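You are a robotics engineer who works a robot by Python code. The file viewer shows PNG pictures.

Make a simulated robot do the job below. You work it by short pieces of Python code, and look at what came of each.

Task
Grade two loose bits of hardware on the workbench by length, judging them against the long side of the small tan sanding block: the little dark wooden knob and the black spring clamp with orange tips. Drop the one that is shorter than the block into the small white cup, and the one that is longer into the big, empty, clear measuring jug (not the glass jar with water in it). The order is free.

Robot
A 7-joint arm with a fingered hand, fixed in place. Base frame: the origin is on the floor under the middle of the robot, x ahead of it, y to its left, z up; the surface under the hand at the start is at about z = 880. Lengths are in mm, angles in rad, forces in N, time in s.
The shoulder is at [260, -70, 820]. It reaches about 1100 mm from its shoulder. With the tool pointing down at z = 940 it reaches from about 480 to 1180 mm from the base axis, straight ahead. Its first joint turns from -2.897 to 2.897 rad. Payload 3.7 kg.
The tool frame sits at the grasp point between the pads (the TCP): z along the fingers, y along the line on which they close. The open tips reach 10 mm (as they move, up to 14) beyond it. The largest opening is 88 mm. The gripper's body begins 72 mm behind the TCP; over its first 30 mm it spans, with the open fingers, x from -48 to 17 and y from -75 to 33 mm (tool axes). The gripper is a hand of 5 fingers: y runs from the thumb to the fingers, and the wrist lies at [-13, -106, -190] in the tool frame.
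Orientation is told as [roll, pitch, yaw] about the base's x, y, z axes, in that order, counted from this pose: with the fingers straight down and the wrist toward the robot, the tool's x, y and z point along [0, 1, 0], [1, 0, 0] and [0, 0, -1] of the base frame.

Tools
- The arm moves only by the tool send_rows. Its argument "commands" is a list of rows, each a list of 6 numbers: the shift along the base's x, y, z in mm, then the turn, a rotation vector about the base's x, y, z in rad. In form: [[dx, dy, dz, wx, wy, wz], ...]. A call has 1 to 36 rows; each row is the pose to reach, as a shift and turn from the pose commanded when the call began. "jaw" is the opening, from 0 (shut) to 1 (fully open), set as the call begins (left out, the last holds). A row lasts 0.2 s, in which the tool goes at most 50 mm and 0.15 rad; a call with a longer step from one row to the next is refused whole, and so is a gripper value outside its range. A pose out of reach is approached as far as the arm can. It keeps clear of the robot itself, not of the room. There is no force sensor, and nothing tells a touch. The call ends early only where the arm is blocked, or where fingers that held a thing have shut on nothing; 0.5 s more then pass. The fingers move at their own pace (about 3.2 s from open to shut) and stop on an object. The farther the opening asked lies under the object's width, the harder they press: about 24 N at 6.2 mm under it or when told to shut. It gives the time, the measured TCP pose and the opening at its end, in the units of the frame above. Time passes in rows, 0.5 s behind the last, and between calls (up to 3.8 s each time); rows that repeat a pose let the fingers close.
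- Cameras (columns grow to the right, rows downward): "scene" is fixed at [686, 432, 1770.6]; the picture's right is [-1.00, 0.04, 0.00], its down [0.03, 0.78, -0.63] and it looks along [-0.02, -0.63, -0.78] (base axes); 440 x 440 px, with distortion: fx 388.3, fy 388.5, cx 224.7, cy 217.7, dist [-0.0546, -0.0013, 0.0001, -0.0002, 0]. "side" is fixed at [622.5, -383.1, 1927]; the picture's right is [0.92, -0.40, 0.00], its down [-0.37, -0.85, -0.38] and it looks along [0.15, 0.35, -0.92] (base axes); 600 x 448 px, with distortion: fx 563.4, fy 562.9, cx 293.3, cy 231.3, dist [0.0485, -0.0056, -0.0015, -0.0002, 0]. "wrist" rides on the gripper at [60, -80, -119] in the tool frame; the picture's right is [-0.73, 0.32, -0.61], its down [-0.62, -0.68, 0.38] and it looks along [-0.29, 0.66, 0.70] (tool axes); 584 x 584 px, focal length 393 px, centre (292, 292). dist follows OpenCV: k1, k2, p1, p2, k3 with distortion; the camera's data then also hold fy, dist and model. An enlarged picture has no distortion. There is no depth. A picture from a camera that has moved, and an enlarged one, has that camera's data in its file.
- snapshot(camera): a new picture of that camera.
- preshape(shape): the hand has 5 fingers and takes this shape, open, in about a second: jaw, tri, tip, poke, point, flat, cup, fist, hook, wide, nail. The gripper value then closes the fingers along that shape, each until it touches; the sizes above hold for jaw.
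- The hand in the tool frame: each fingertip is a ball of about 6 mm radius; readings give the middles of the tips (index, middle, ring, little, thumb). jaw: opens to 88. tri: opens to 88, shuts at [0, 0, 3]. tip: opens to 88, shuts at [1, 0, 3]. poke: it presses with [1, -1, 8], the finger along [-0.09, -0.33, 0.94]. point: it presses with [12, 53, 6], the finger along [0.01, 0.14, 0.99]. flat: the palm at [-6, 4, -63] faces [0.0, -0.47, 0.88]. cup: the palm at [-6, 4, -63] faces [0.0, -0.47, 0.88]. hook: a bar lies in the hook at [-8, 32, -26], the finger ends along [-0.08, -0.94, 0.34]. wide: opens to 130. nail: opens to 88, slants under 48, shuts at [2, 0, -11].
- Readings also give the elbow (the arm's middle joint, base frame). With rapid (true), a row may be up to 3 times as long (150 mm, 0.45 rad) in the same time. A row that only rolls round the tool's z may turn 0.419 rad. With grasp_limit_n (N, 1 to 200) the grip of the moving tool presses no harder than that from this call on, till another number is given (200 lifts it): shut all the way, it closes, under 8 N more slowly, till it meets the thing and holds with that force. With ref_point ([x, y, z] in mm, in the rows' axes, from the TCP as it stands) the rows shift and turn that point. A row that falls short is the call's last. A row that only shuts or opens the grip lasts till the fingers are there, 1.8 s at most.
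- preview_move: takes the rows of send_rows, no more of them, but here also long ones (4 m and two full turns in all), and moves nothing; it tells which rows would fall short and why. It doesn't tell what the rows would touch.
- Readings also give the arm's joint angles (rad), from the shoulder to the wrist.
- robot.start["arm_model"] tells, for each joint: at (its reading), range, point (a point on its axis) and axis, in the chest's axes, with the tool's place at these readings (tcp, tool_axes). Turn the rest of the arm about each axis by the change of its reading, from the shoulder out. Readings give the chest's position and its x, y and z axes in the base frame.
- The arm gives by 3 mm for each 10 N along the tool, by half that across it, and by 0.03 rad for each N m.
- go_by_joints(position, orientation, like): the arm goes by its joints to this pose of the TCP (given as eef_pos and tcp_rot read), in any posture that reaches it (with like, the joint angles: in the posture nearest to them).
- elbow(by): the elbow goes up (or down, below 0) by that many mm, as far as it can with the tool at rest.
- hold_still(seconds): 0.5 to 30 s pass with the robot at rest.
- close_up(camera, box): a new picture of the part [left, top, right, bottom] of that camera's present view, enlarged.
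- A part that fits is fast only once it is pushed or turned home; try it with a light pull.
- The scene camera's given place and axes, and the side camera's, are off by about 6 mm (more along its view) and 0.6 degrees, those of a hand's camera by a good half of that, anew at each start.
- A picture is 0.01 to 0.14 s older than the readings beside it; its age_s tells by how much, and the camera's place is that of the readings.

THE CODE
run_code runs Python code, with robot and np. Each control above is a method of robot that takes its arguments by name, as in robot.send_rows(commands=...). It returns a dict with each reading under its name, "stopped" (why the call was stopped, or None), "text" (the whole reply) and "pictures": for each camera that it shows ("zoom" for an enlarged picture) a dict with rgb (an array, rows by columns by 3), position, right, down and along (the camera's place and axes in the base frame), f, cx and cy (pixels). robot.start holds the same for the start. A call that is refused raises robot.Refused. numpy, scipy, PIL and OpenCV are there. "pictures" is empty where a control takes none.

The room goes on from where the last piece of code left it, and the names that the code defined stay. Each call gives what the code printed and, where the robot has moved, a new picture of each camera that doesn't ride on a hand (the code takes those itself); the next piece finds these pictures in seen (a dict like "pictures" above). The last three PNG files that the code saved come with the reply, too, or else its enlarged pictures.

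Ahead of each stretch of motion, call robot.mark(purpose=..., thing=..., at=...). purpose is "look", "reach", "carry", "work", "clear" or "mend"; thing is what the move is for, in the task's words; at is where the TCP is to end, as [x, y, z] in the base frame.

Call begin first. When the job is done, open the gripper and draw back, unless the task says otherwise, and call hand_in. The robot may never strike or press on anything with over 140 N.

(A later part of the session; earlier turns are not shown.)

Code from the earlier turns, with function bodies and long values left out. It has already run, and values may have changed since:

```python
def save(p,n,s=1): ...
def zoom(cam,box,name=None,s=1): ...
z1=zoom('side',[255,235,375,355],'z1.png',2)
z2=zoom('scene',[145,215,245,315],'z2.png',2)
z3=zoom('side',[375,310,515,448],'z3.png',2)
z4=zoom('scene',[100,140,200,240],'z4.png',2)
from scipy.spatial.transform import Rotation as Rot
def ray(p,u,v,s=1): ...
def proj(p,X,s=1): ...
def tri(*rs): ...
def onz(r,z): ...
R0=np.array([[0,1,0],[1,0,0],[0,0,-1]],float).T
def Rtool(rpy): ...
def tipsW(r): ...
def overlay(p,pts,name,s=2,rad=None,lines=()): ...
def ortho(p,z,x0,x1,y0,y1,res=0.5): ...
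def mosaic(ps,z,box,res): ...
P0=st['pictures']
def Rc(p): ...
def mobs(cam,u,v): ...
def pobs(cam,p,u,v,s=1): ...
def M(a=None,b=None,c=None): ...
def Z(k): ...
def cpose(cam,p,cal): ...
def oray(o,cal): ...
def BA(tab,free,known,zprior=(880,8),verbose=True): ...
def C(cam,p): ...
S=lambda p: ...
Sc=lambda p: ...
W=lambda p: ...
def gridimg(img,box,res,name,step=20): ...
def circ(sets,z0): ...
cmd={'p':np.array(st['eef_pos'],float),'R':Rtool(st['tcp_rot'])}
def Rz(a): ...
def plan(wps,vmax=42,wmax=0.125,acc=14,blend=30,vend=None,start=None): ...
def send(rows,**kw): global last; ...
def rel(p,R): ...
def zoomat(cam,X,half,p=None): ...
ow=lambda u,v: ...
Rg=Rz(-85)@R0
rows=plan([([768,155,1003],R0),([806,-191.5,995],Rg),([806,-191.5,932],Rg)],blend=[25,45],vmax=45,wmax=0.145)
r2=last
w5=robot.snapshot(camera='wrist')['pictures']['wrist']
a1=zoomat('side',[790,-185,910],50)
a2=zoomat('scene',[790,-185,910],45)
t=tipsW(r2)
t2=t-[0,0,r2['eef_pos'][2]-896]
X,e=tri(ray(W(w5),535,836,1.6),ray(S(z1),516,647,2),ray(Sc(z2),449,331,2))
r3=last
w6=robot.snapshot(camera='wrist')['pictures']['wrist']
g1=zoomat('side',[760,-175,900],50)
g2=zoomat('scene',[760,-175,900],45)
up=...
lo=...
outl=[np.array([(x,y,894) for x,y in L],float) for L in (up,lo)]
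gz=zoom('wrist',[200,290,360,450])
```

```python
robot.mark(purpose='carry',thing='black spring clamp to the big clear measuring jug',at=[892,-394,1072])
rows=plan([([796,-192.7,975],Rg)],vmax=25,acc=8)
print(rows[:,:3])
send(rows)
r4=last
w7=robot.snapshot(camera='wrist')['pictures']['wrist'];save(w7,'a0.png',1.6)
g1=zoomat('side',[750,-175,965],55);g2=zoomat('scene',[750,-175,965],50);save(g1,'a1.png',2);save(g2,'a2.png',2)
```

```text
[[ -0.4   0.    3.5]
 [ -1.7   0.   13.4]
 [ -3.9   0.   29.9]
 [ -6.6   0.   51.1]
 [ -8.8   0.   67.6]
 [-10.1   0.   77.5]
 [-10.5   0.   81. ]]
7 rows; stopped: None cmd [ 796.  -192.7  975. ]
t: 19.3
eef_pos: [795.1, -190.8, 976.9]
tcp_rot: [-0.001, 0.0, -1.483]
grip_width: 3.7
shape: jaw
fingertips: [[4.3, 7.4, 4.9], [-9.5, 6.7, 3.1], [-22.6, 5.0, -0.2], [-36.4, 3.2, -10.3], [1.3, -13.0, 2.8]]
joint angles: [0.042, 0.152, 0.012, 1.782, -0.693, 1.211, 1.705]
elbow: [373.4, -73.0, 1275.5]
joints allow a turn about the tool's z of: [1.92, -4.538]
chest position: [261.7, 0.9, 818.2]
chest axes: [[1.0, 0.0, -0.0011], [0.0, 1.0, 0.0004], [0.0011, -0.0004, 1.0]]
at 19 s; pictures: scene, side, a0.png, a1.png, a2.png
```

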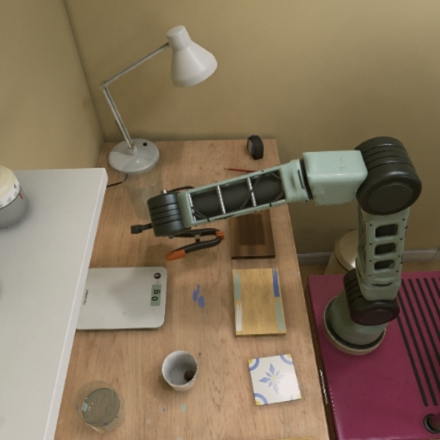

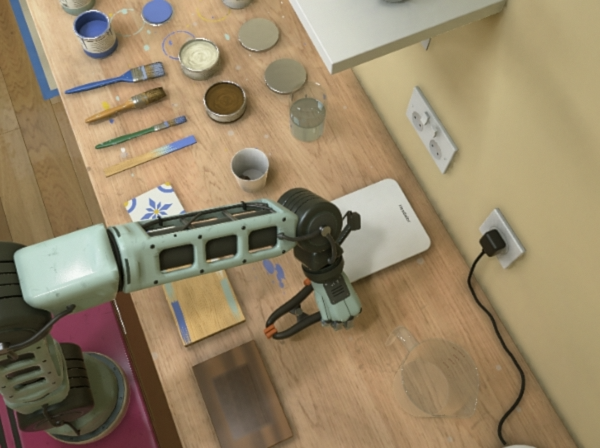

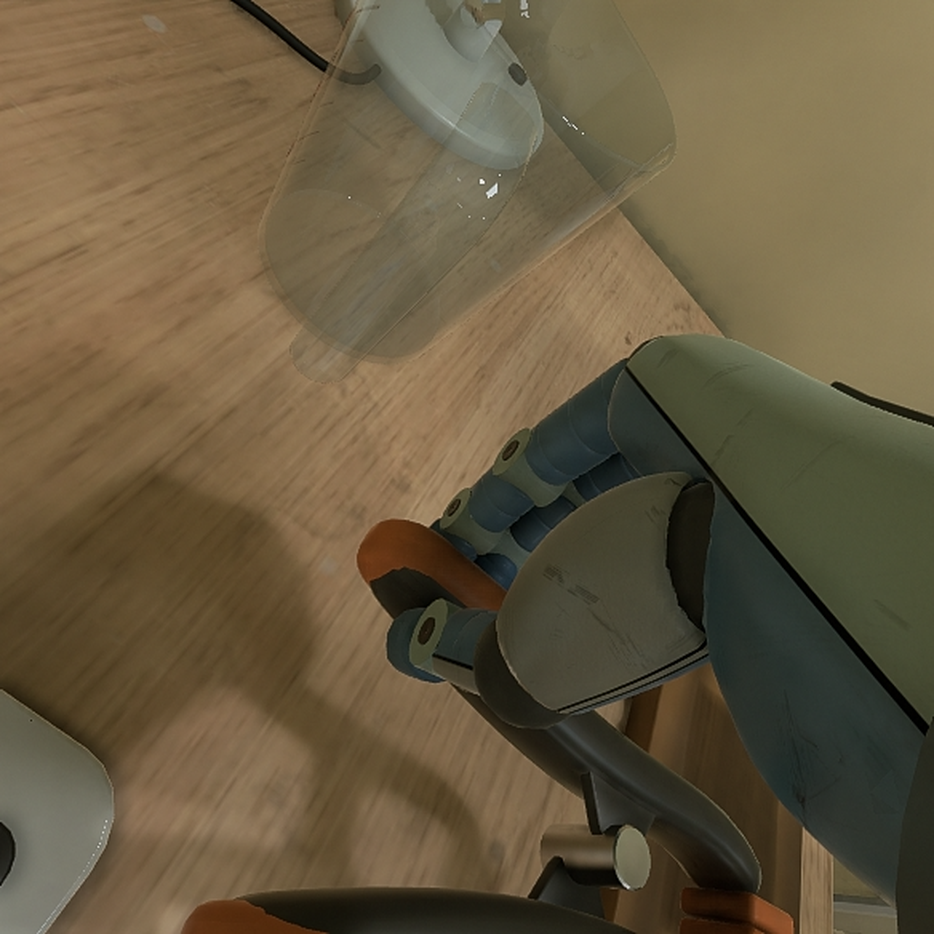

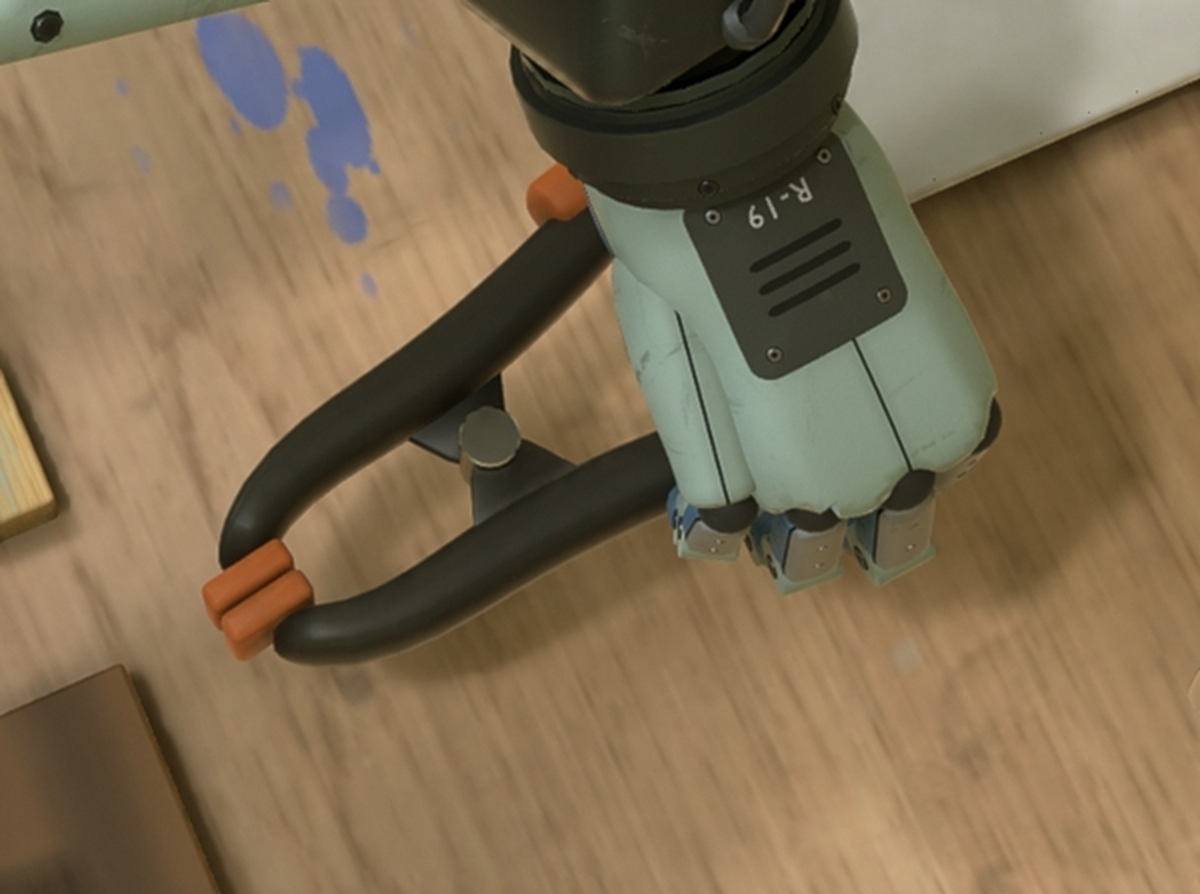

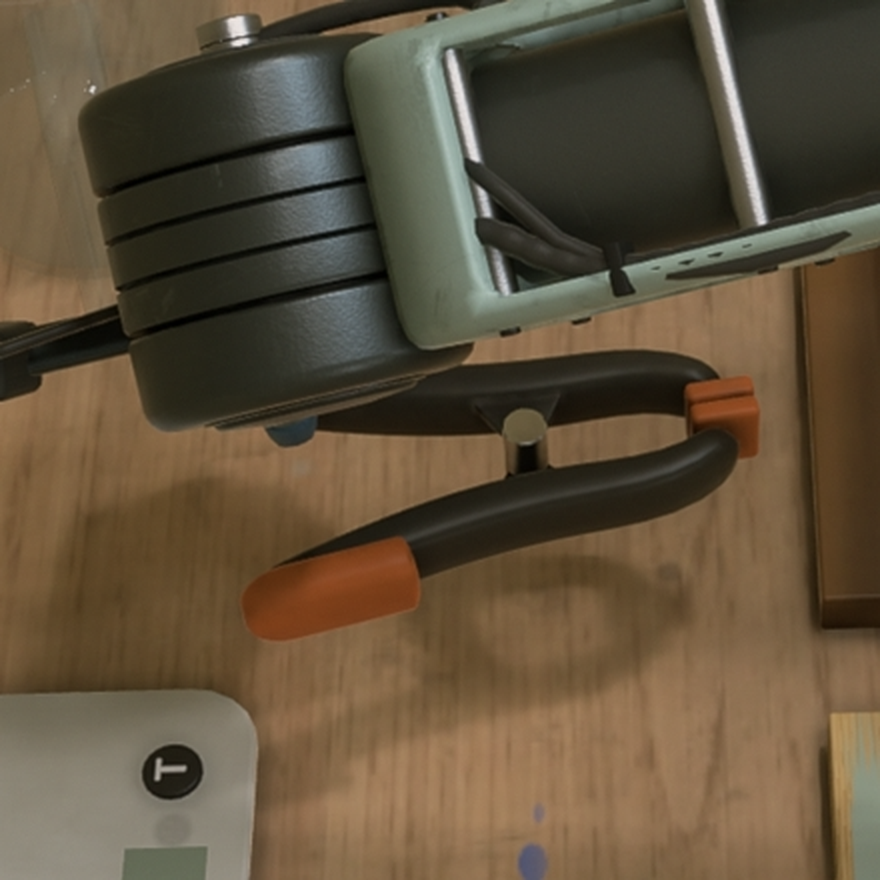

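```python
def T2(p,q,a,b): return tri(ray(S(p),*a,2),ray(Sc(q),*b,2))
m0=[T2(z1,z2,(516,647),(449,331)),T2(z1,z2,(353,766),(601,302)),T2(z1,z2,(568,459),(340,443))]
m1=[T2(g1,g2,(490,435),(525,427)),T2(g1,g2,(294,568),(690,402)),T2(g1,g2,(560,220),(404,537))]
print(m0,m1,T2(g1,g2,(220,617),(754,394)),sep='\n')
mod=np.array([m[0] for m in m0]+[[805.6,-193.5,895.9]])
now=np.array([m[0] for m in m1]+[r4['eef_pos']])
def fit(A,B):
    R=Rot.align_vectors(B-B.mean(0),A-A.mean(0))[0].as_matrix();t=B.mean(0)-R@A.mean(0)
    print('fit res',np.linalg.norm(A@R.T+t-B,axis=1),'rot',Rot.from_matrix(R).as_rotvec(degrees=True));return R,t
Rm,tm=fit(mod,now)
Rt=Rtool(r4['tcp_rot']);pt=np.array(r4['eef_pos'])
Rmt=Rt.T@Rm;tmt=Rt.T@(tm-pt)
nose=np.array([669.5,-183,894]);tail=np.array([820,-153.5,894])
print('nose in tool',Rmt@nose+tmt,'tail',Rmt@tail+tmt)
jr=circ([(S(z3),2,[(319,420),(345,310),(440,217),(545,184),(680,217),(785,330),(345,530),(420,630)]),(Sc(z4),2,[(181,315),(230,403),(340,430),(470,397),(557,280),(525,210)])],1026);print(jr)
jb=circ([(S(z3),2,[(430,327),(540,365),(610,455),(622,530),(580,635),(345,355)]),(Sc(z4),2,[(355,510),(450,483),(530,505),(298,590),(570,575)])],886);print(jb)
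A=onz(ray(Sc(z4),301,33,2),930);B=onz(ray(Sc(z4),279,80,2),930);print('lamp hinge',A,B)
for az in (0,10,20,30):
    n=np.array([np.sin(np.radians(az)),np.cos(np.radians(az)),0]);c=(A+B)/2;L=[]
    for uv in ((250,203),(403,106),(468,175)):
        o,d=ray(Sc(P0['scene']),*uv,2.4);L.append(o+d*((c-o)@n)/(d@n))
    print(az,*L,np.linalg.norm(L[0]-c).round(),np.linalg.norm(L[1]-L[0]).round())
ring=lambda c:[c[:3]+c[3]*np.array([np.cos(a),np.sin(a),0]) for a in np.linspace(0,2*np.pi,50)]
overlay(W(w7),[[]],'a0.png',1.6,lines=[ring(jr[0]),ring(jb[0])]+[o@Rm.T+tm for o in outl])
lz=zoom('scene',[85,15,245,175],'a2.png',2)
```

```text
[(array([ 735.3, -170.1,  906.7]), array([0.2, 0.2])), (array([ 687.9, -180.4,  904.9]), array([0.5, 0.5])), (array([ 767.3, -131.7,  905.4]), array([0., 0.]))]
[(array([ 726.8, -166.7,  983.2]), array([0.1, 0.1])), (array([ 678.7, -175.5,  981.3]), array([0.3, 0.3])), (array([ 760.2, -129.8,  982.5]), array([0.2, 0.2]))]
(array([ 660.3, -178.4,  980.4]), array([0., 0.]))
fit res [1.  0.4 1.2 1.7] rot [-2.2 -2.  -1.6]
nose in tool [-132.8  -24.6    7.6] tail [ 20.1 -36.6   3.2]
(array([ 880.1, -359.7, 1024.4,   59.6]), np.float64(1.30913461931857))
(array([ 879.7, -358.4,  887. ,   47.3]), np.float64(0.6962476656468368))
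lamp hinge [ 944.9 -602.4  930. ] [ 950.1 -575.2  930. ]
0 [ 990.2 -588.8 1160.2] [ 794.6 -588.8 1275.7] [ 727.  -588.8 1190. ] 234.0 227.0
10 [ 992.6 -596.7 1155.4] [ 791.5 -561.3 1289.1] [ 725.3 -549.6 1212.5] 230.0 244.0
20 [ 995.5 -606.3 1149.7] [ 788.2 -530.8 1304. ] [ 723.4 -507.2 1236.8] 226.0 269.0
30 [ 999.2 -618.7 1142.2] [ 784.2 -494.5 1321.7] [ 721.3 -458.2 1264.9] 220.0 306.0
at 19 s; pictures: a0.png, a2.png
```

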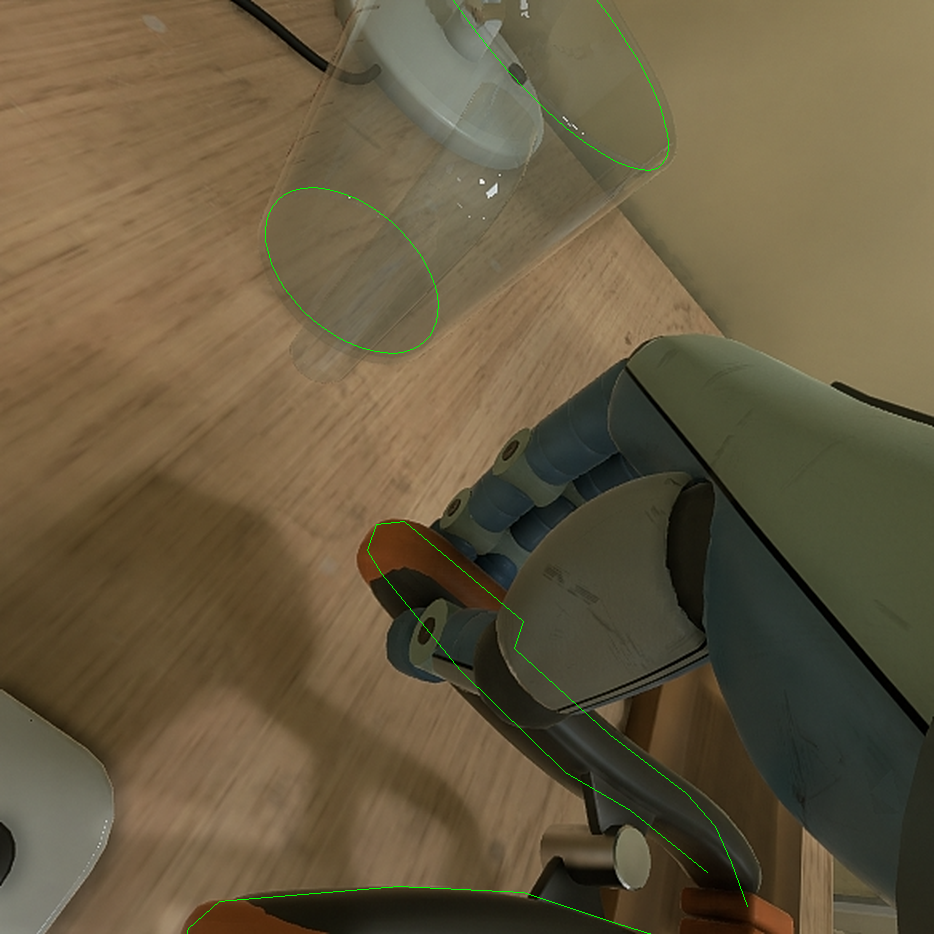

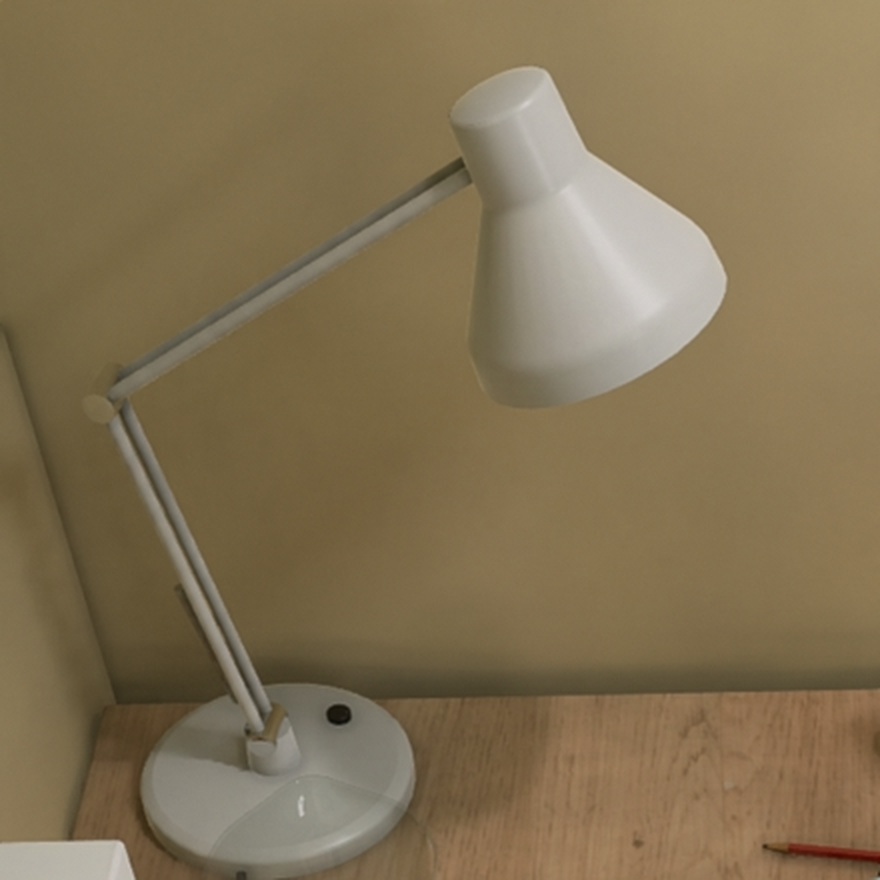

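```python
JC=np.array([880,-359.3]);JZ=1025.5
def dens(L,n=6): return np.concatenate([np.linspace(a,b,n) for a,b in zip(L[:-1],L[1:])])
cl=np.concatenate([dens(o)+[0,0,dz] for o in outl for dz in (-11,0,11)])
u0=(tail-nose)/np.linalg.norm(tail-nose);F0=np.stack([u0,np.cross([0,0,1],u0),[0,0,1]],1)
def jugpose(phi,psi,nose_off,nose_z):
    h=Rz(psi)@[1,0,0];l=Rz(psi)@[0,1,0];u=np.sin(np.radians(phi))*h+np.cos(np.radians(phi))*np.array([0,0,1])
    F=np.stack([u,l,np.cross(u,l)],1);R=F@F0.T@Rmt.T
    return np.r_[JC,nose_z]+nose_off*h-R@(Rmt@nose+tmt),R
hand=[([-36,5,-10],7),([-36,25,-10],7),([-41,28,-30],8),([-41,40,-30],8),([-39,15,-55],9),([-23,22,0],7),([-25,48,-35],8),([-10,55,-38],8),([-35,-20,-85],13),([0,-25,2],9),([-13,-64,-134],42),([-13,-106,-190],75),([60,-80,-119],28)]
jp=np.concatenate([ring(np.r_[JC,z,49+11*(z-882)/143]) for z in np.linspace(885,JZ,30)]+[np.linspace([872,-300,1020],[863,-250,1015],10),np.linspace([863,-250,1015],[863,-255,920],15)])
from scipy.spatial import cKDTree
jt=cKDTree(jp)
def clear(rows):
    for r in rows:
        p=cmd['p']+r[:3];R=Rot.from_rotvec(r[3:]).as_matrix()@cmd['R']
        c=(cl@Rmt.T+tmt)@R.T+p;H=np.array([h[0] for h in hand])@R.T+p;hr=np.array([h[1] for h in hand])
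        sh=np.linalg.norm(np.maximum(0,np.array([841,0,1350])-H),axis=1)-hr
        print(p,'clamp-jug %.0f low %.0f hand-jug %.0f lamp %.0f shelf %.0f'%(jt.query(c)[0].min(),c[:,2].min(),(jt.query(H)[0]-hr).min(),(np.linalg.norm(H-[735,-550,1225],axis=1)-hr-80).min(),sh.min()))
pre=jugpose(15,0,-22,1052);fin=jugpose(15,0,-25,937)
print(pre[0],fin[0])
rv=Rot.from_matrix(pre[1]@cmd['R'].T).as_rotvec()
mid=([825,-250,1180],Rot.from_rotvec(rv*0.7).as_matrix()@cmd['R'])
rowsA=plan([mid,pre],vmax=36,wmax=0.12,acc=9,blend=90)
clear(rowsA);clear([np.array(rel(*fin))])
print(robot.preview_move(commands=rowsA.tolist()+[rel(*fin)])['text'])
```

```text
[ 889.6 -394.4 1178.7] [ 886.6 -394.4 1063.7]
[ 796.5 -193.7  978.6] clamp-jug 70 low 958 hand-jug 64 lamp 282 shelf 139
[ 797.9 -196.4  988.4] clamp-jug 66 low 962 hand-jug 66 lamp 274 shelf 135
[ 800.2 -200.9 1004.5] clamp-jug 60 low 969 hand-jug 70 lamp 262 shelf 131
[ 803.3 -207.2 1026.8] clamp-jug 52 low 979 hand-jug 73 lamp 246 shelf 127
[ 807.  -214.5 1053. ] clamp-jug 55 low 991 hand-jug 76 lamp 229 shelf 128
[ 810.7 -221.8 1079.1] clamp-jug 71 low 1004 hand-jug 83 lamp 212 shelf 133
[ 814.4 -229.1 1105.3] clamp-jug 89 low 1018 hand-jug 95 lamp 197 shelf 140
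[ 818.7 -237.8 1130.5] clamp-jug 104 low 1033 hand-jug 105 lamp 183 shelf 149
[ 825.2 -251.5 1151.9] clamp-jug 106 low 1045 hand-jug 113 lamp 167 shelf 162
[ 834.6 -272.  1168.2] clamp-jug 89 low 1053 hand-jug 118 lamp 147 shelf 178
[ 847.6 -300.7 1177.8] clamp-jug 63 low 1056 hand-jug 119 lamp 123 shelf 199
[ 861.7 -332.  1179.3] clamp-jug 35 low 1054 hand-jug 118 lamp 101 shelf 223
[ 873.7 -358.9 1179. ] clamp-jug 26 low 1051 hand-jug 116 lamp 87 shelf 244
[ 882.4 -378.3 1178.9] clamp-jug 32 low 1050 hand-jug 114 lamp 78 shelf 260
[ 887.7 -390.1 1178.8] clamp-jug 37 low 1049 hand-jug 113 lamp 74 shelf 270
[ 889.6 -394.4 1178.7] clamp-jug 39 low 1049 hand-jug 113 lamp 73 shelf 274
[ 886.6 -394.4 1063.7] clamp-jug 17 low 934 hand-jug -2 lamp 124 shelf 329
every row is in reach
fingertips at the last pose, as now bent (base frame): [[891.0, -401.0, 1067.0], [886.0, -399.0, 1055.0], [879.0, -396.0, 1043.0], [866.0, -394.0, 1033.0], [888.0, -380.0, 1066.0]]
at 19 s; pictures: scene, side
```

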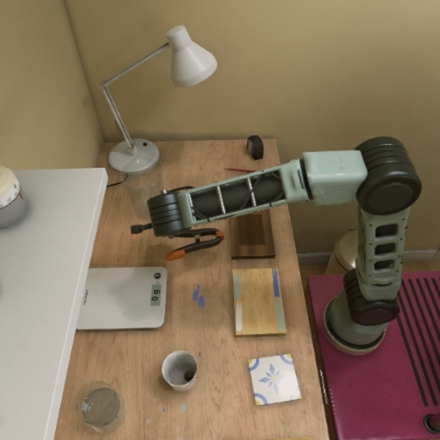

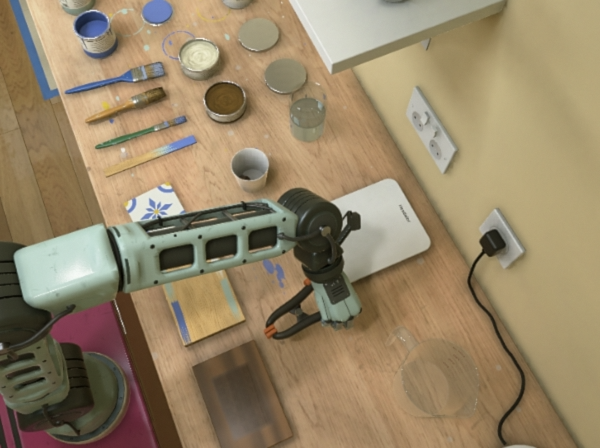

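```python
send(rowsA)
r5=last
def clampW(r):
    Rt=Rtool(r['tcp_rot']);return [(o@Rmt.T+tmt)@Rt.T+np.array(r['eef_pos']) for o in outl]
w8=robot.snapshot(camera='wrist')['pictures']['wrist']
g1=zoomat('side',[870,-360,1100],70);g2=zoomat('scene',[870,-360,1090],55)
Ls=[ring(jr[0])]+clampW(r5)
overlay(W(w8),[[]],'a0.png',1.6,lines=Ls);overlay(S(g1),tipsW(r5),'a1.png',2,6,lines=Ls);overlay(Sc(g2),tipsW(r5),'a2.png',2,6,lines=Ls)
```

```text
16 rows; stopped: None cmd [ 889.6 -394.4 1178.7]
t: 23.1
eef_pos: [889.5, -391.8, 1181.0]
tcp_rot: [1.28, 0.086, -1.546]
grip_width: 2.0
shape: jaw
fingertips: [[5.6, 7.0, 3.7], [-8.6, 6.6, 3.9], [-21.8, 6.5, 0.6], [-36.4, 3.2, -10.3], [-0.7, -12.4, 2.7]]
joint angles: [0.229, 0.087, -0.26, 1.702, -1.049, 0.147, 2.567]
elbow: [335.0, -100.3, 1282.3]
joints allow a turn about the tool's z of: [0.0, 0.0]
chest position: [261.6, 0.7, 818.2]
chest axes: [[1.0, 0.0, -0.001], [0.0, 1.0, 0.0006], [0.001, -0.0006, 1.0]]
at 23 s; pictures: scene, side, a0.png, a1.png, a2.png
```

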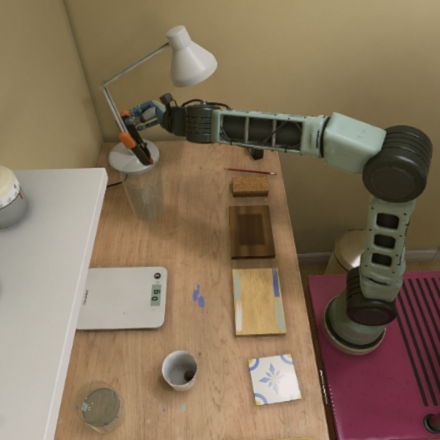

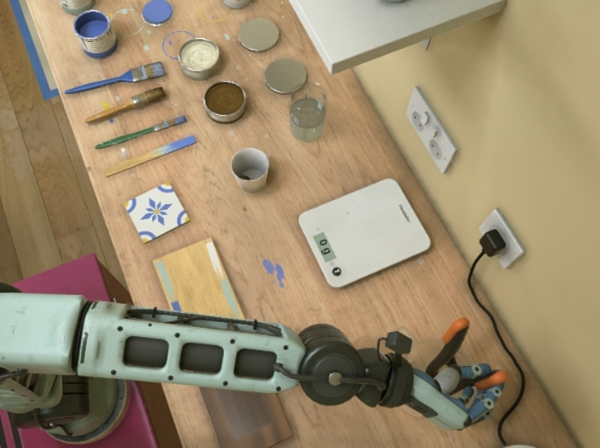

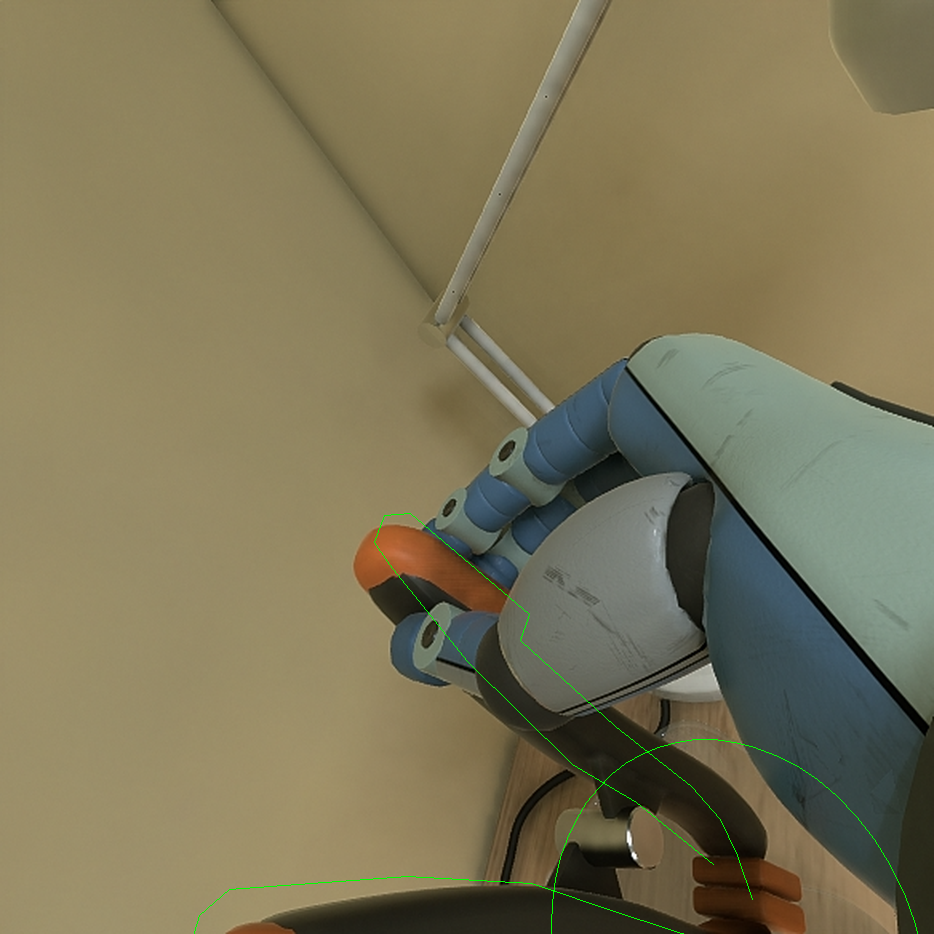

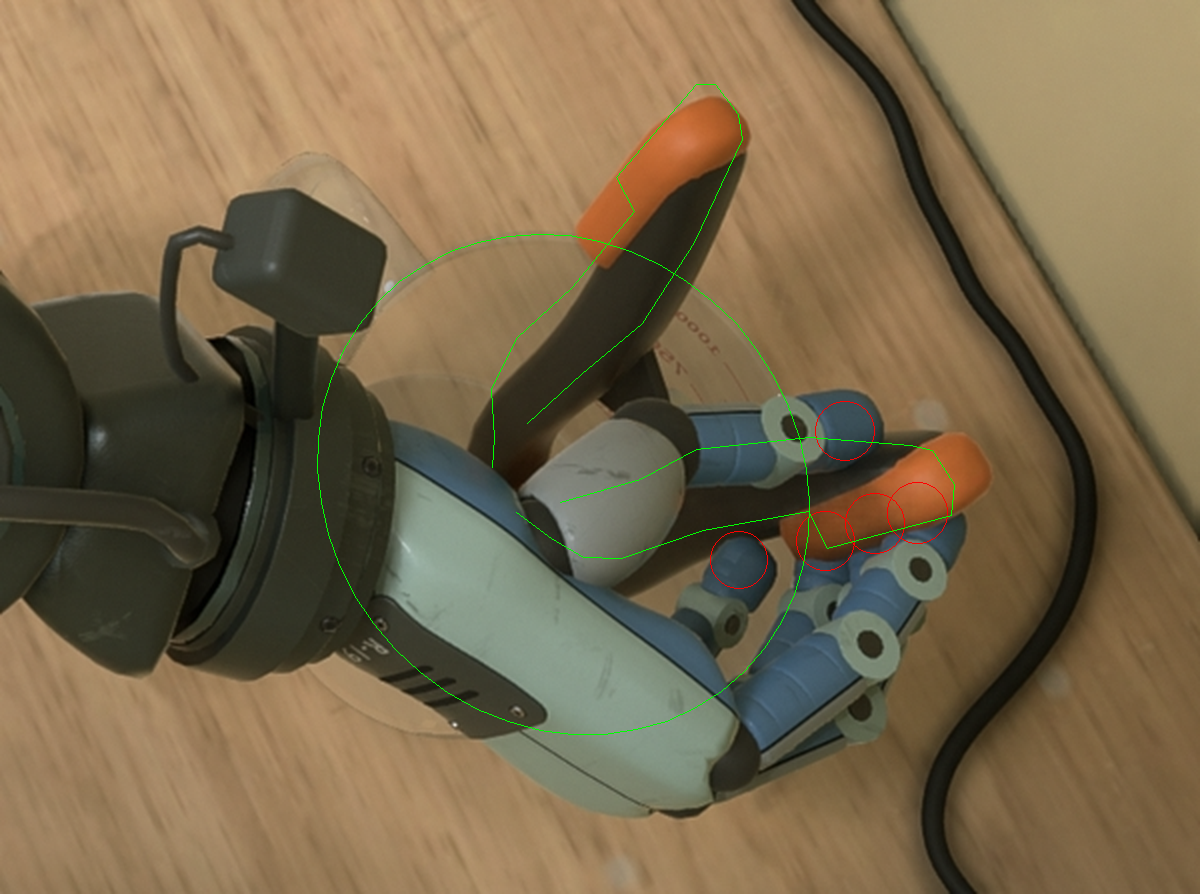

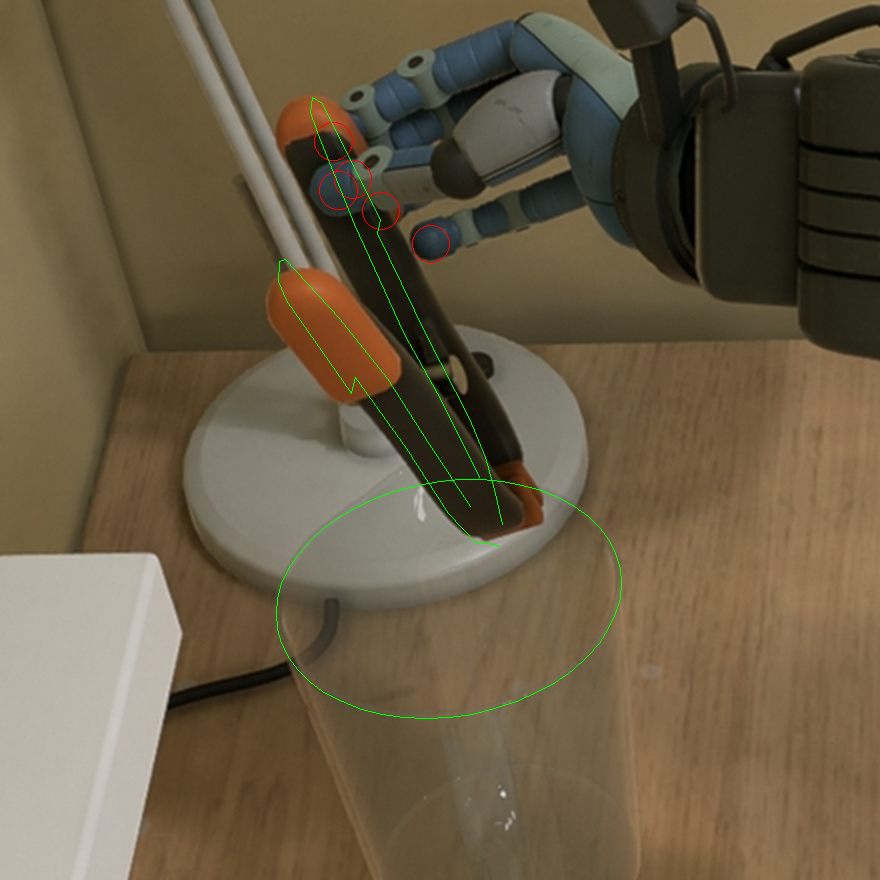

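```python
rows=plan([([888,-395.5,1070],cmd['R'])],vmax=26,acc=9,vend=7)
clear(rows)
print(robot.preview_move(commands=rows.tolist())['text'])
send(rows)
r6=last
w9=robot.snapshot(camera='wrist')['pictures']['wrist']
g1=zoomat('side',[870,-360,1020],60);g2=zoomat('scene',[870,-360,1010],50)
Ls=[ring(jr[0])]+clampW(r6)
overlay(W(w9),[[]],'a0.png',1.6,lines=Ls[:1]);overlay(S(g1),tipsW(r6),'a1.png',2,6,lines=Ls);overlay(Sc(g2),tipsW(r6),'a2.png',2,6,lines=Ls)
```

```text
[ 889.5 -394.4 1174.6] clamp-jug 36 low 1044 hand-jug 108 lamp 75 shelf 275
[ 889.3 -394.5 1162.7] clamp-jug 29 low 1032 hand-jug 97 lamp 79 shelf 280
[ 889.1 -394.7 1143.1] clamp-jug 25 low 1013 hand-jug 77 lamp 87 shelf 288
[ 888.7 -395.  1119.1] clamp-jug 22 low 989 hand-jug 53 lamp 100 shelf 299
[ 888.4 -395.2 1097.8] clamp-jug 20 low 968 hand-jug 32 lamp 111 shelf 310
[ 888.2 -395.4 1082.5] clamp-jug 19 low 952 hand-jug 16 lamp 116 shelf 319
[ 888.  -395.5 1073.3] clamp-jug 18 low 943 hand-jug 7 lamp 119 shelf 324
[ 888.  -395.5 1070. ] clamp-jug 18 low 940 hand-jug 4 lamp 120 shelf 326
every row is in reach
fingertips at the last pose, as now bent (base frame): [[893.0, -401.0, 1075.0], [888.0, -400.0, 1061.0], [882.0, -398.0, 1049.0], [867.0, -395.0, 1039.0], [888.0, -381.0, 1071.0]]
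8 rows; stopped: None cmd [ 888.  -395.5 1070. ]
t: 26.7
eef_pos: [886.7, -393.2, 1071.4]
tcp_rot: [1.28, 0.086, -1.548]
grip_width: 2.1
shape: jaw
fingertips: [[5.6, 7.0, 3.7], [-8.6, 7.1, 3.8], [-23.1, 5.0, -0.2], [-36.4, 3.2, -10.3], [1.2, -13.9, 3.4]]
joint angles: [-0.499, 0.279, -1.15, 1.908, -0.415, -0.197, 2.114]
elbow: [407.4, -35.6, 1263.8]
joints allow a turn about the tool's z of: [0.175, -6.283]
chest position: [261.7, 0.8, 818.2]
chest axes: [[1.0, 0.0, -0.0011], [0.0, 1.0, 0.0005], [0.0011, -0.0005, 1.0]]
at 27 s; pictures: scene, side, a0.png, a1.png, a2.png
```

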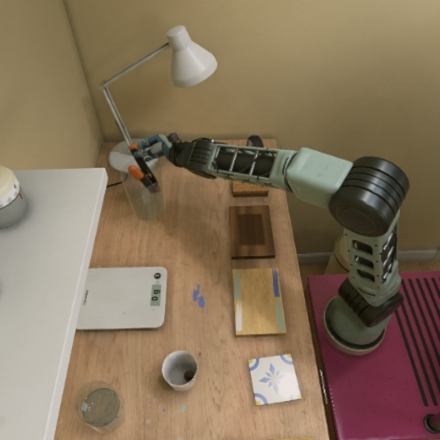

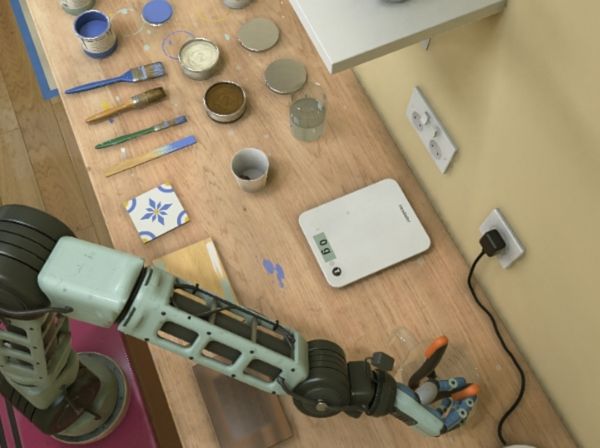

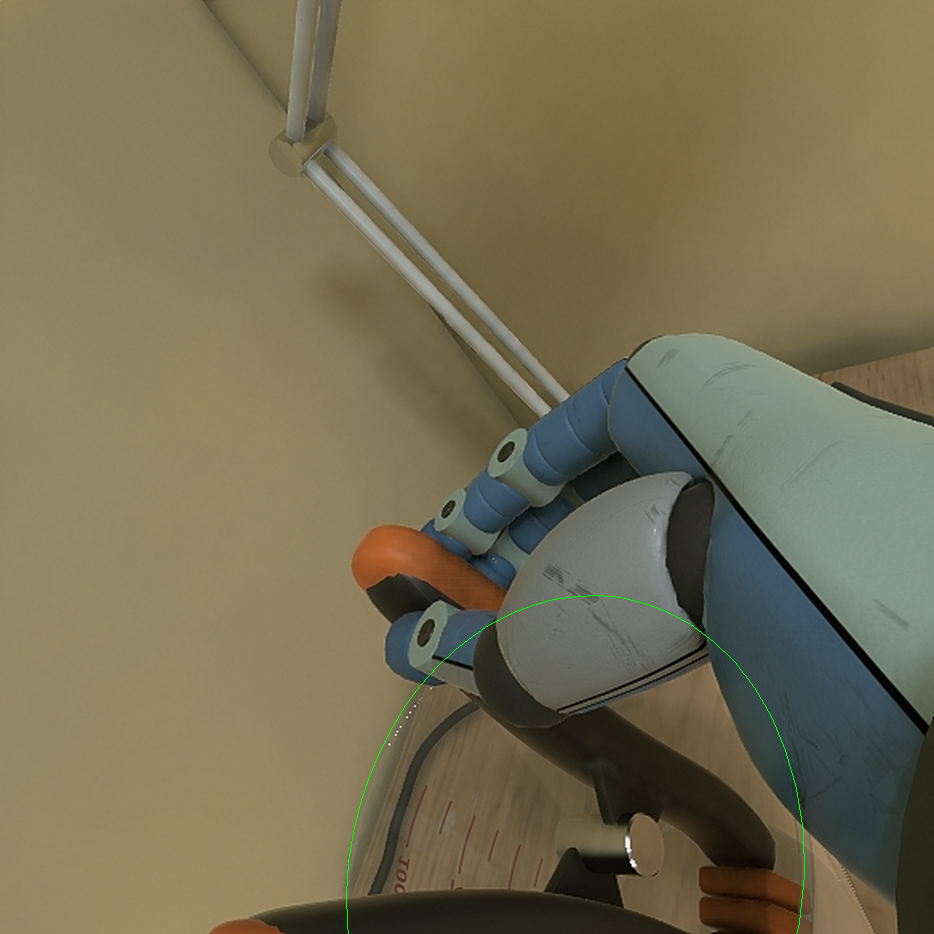

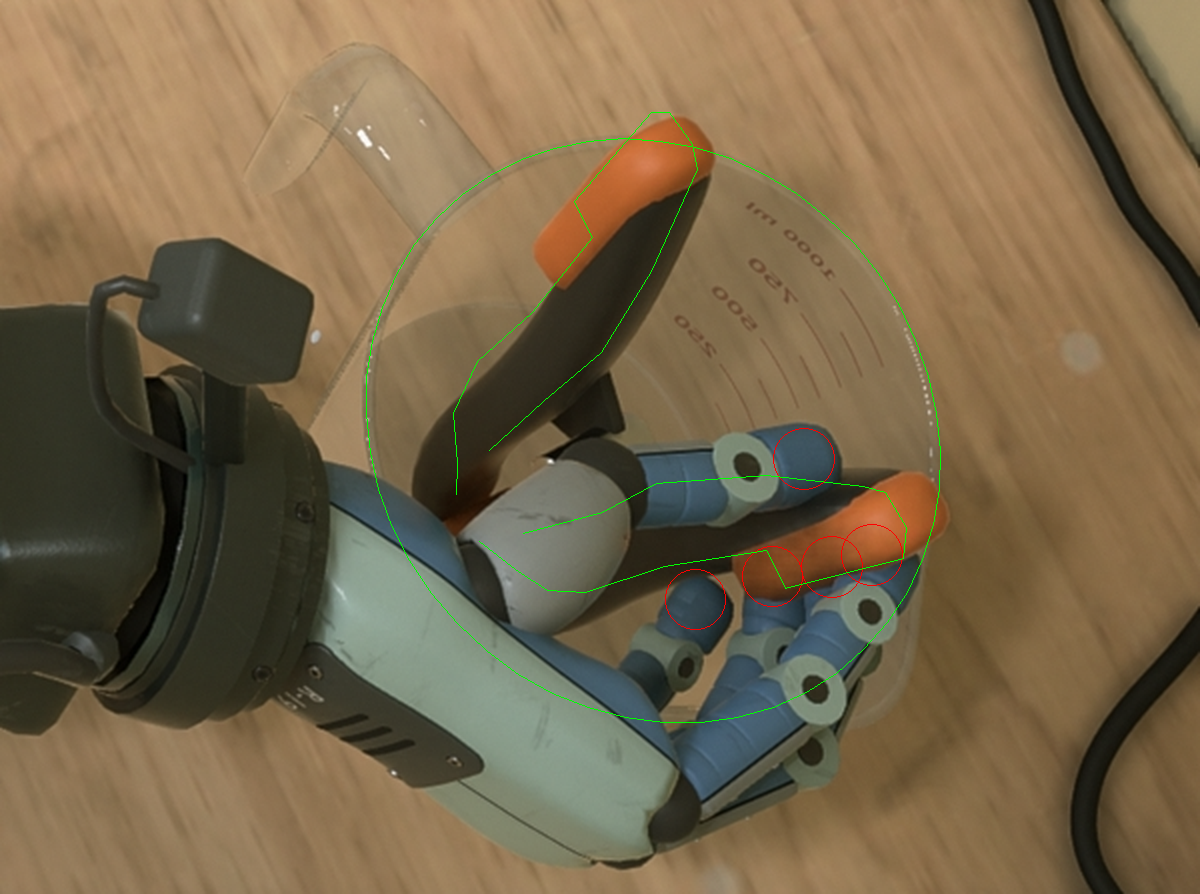

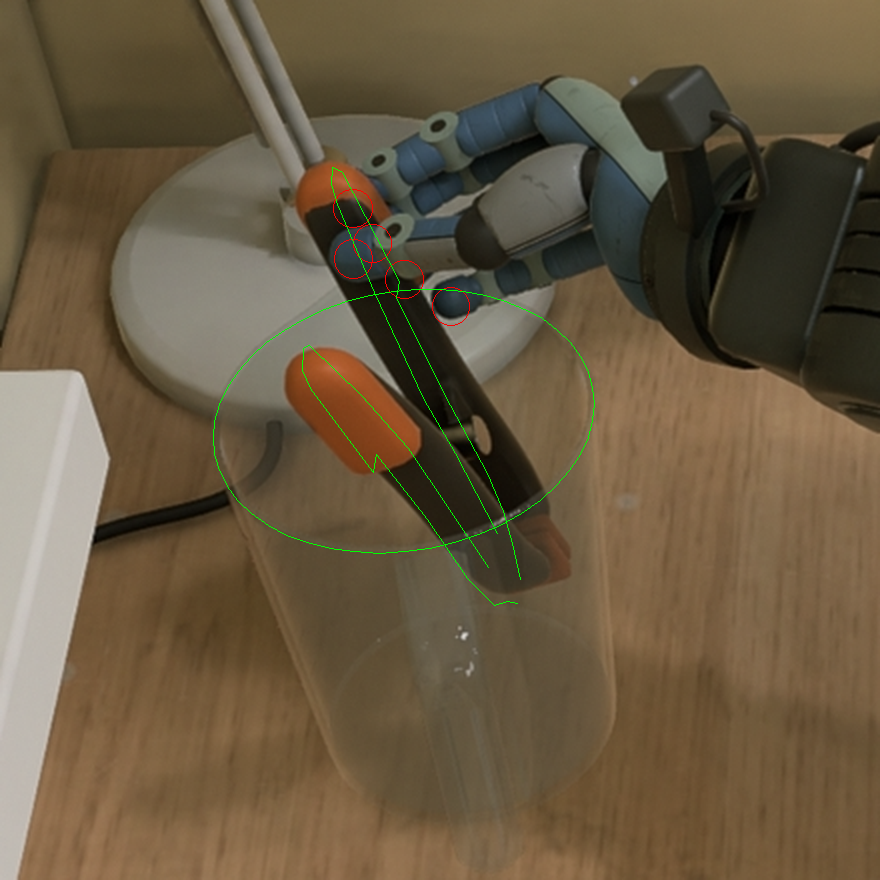

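```python
robot.mark(purpose='clear',thing='black spring clamp, dropped into the measuring jug',at=[790,-320,1160])
send([[0]*6],jaw=0.45)
r7=last
w10=robot.snapshot(camera='wrist')['pictures']['wrist']
g1=zoomat('side',[870,-360,1000],60);g2=zoomat('scene',[870,-360,980],50)
Ls=[ring(jr[0])]
overlay(W(w10),[[]],'a0.png',1.6,lines=Ls[:1]);overlay(S(g1),tipsW(r7),'a1.png',2,6,lines=Ls);overlay(Sc(g2),tipsW(r7),'a2.png',2,6,lines=Ls)
```

```text
1 rows; stopped: None cmd [ 888.  -395.5 1070. ]
t: 28.2
eef_pos: [886.8, -393.0, 1071.9]
tcp_rot: [1.278, 0.088, -1.546]
grip_width: 38.7
shape: jaw
fingertips: [[5.9, 26.2, 4.3], [-9.3, 25.2, 4.7], [-23.6, 26.5, -0.6], [-35.4, 28.0, -9.7], [-0.2, -27.3, 2.3]]
joint angles: [-0.497, 0.278, -1.147, 1.906, -0.417, -0.194, 2.114]
elbow: [405.9, -33.1, 1265.0]
joints allow a turn about the tool's z of: [0.175, -6.283]
chest position: [261.7, 0.8, 818.2]
chest axes: [[1.0, 0.0, -0.0011], [0.0, 1.0, 0.0005], [0.0011, -0.0005, 1.0]]
at 28 s; pictures: scene, side, a0.png, a1.png, a2.png
```

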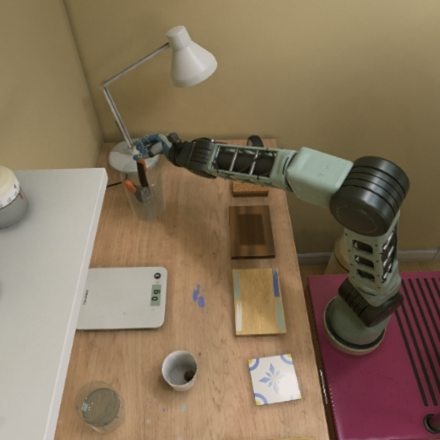

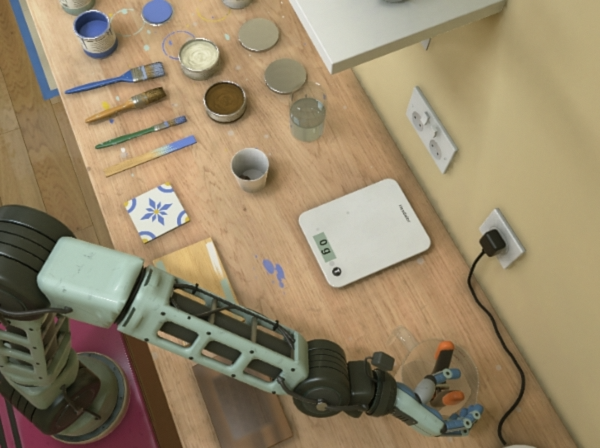

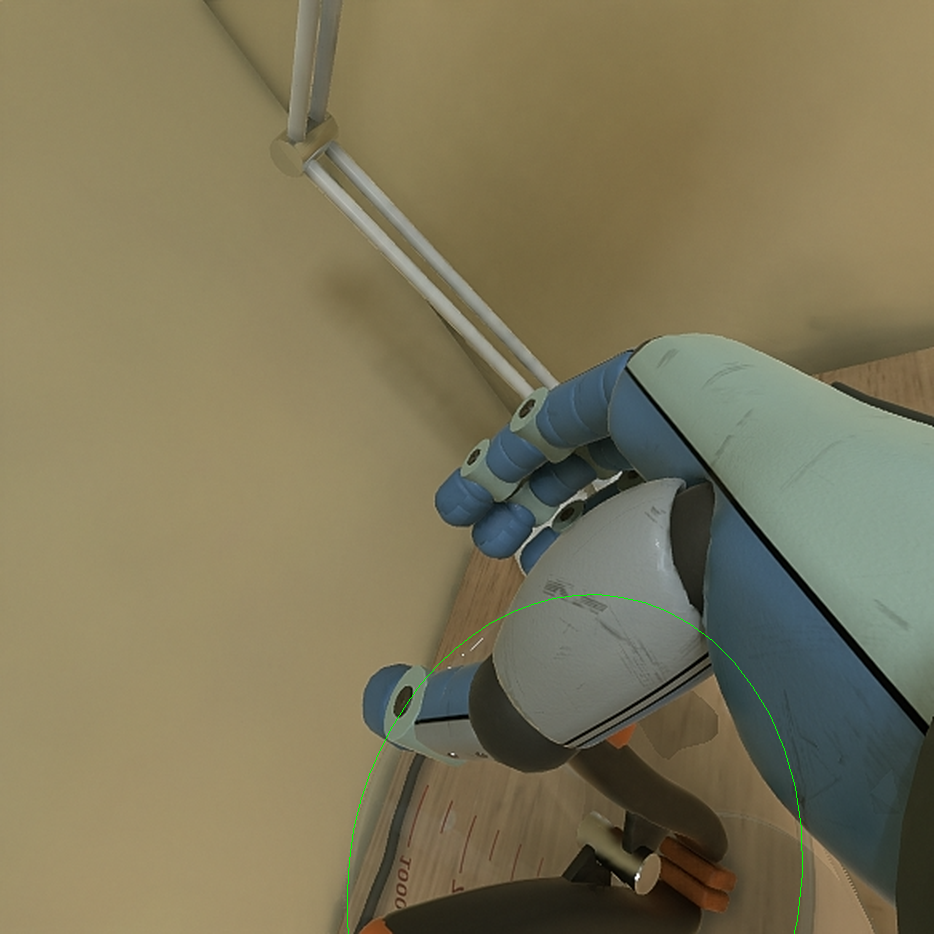

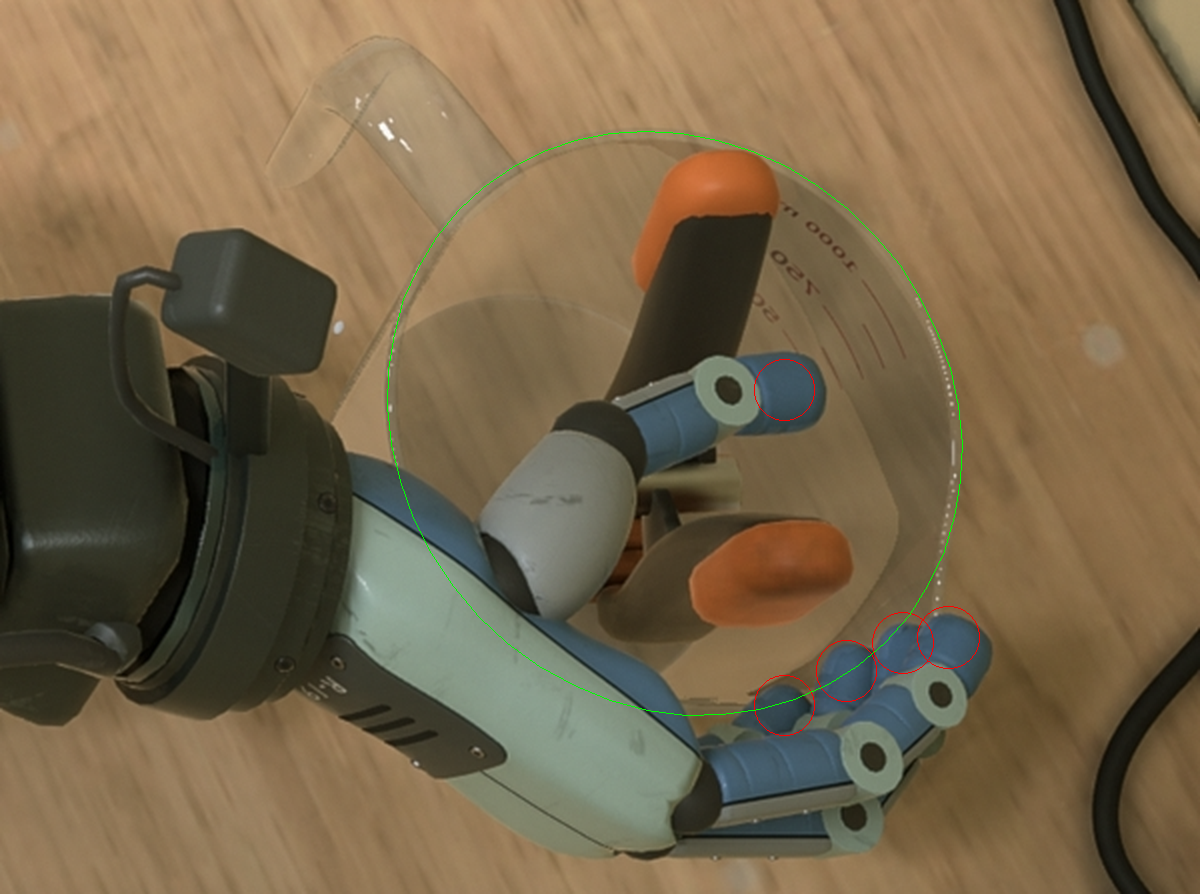

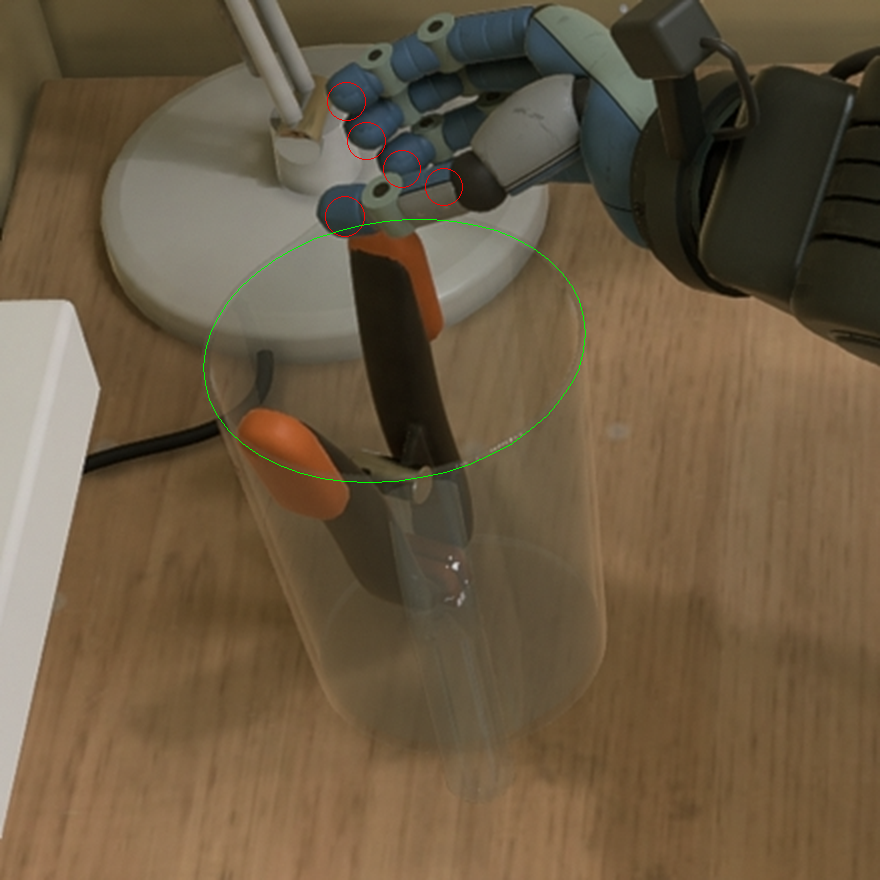

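```python
rows=plan([([880,-395.5,1112],cmd['R']),([760,-330,1130],cmd['R'])],vmax=36,acc=11,blend=25)
print(robot.preview_move(commands=rows.tolist())['text'])
send(rows,jaw=1)
g1=zoomat('side',[870,-360,980],60);g2=zoomat('scene',[870,-360,970],45);c2=zoomat('scene',[767,150,930],37)
overlay(S(g1),[[]],'a1.png',1.5,lines=Ls);overlay(Sc(g2),[[]],'a2.png',2,lines=Ls);save(c2,'a0.png',1.5)
```

```text
every row is in reach
fingertips at the last pose, as now bent (base frame): [[765.0, -355.0, 1134.0], [761.0, -354.0, 1119.0], [753.0, -353.0, 1107.0], [740.0, -354.0, 1097.0], [760.0, -302.0, 1133.0]]
9 rows; stopped: None cmd [ 760. -330. 1130.]
t: 30.8
eef_pos: [760.6, -328.2, 1131.2]
tcp_rot: [1.28, 0.088, -1.546]
grip_width: 82.8
shape: jaw
fingertips: [[5.2, 48.7, 3.0], [-9.2, 49.6, 3.2], [-24.1, 50.6, 0.0], [-36.1, 48.3, -15.5], [0.5, -50.0, 1.2]]
joint angles: [-1.925, 0.257, -2.536, 2.122, -0.632, -0.072, 2.232]
elbow: [256.1, 19.1, 1280.3]
joints allow a turn about the tool's z of: [0.0, -6.283]
chest position: [261.5, 0.9, 818.2]
chest axes: [[1.0, 0.0, -0.0009], [0.0, 1.0, 0.0003], [0.0009, -0.0003, 1.0]]
at 31 s; pictures: scene, side, a1.png, a2.png, a0.png
```

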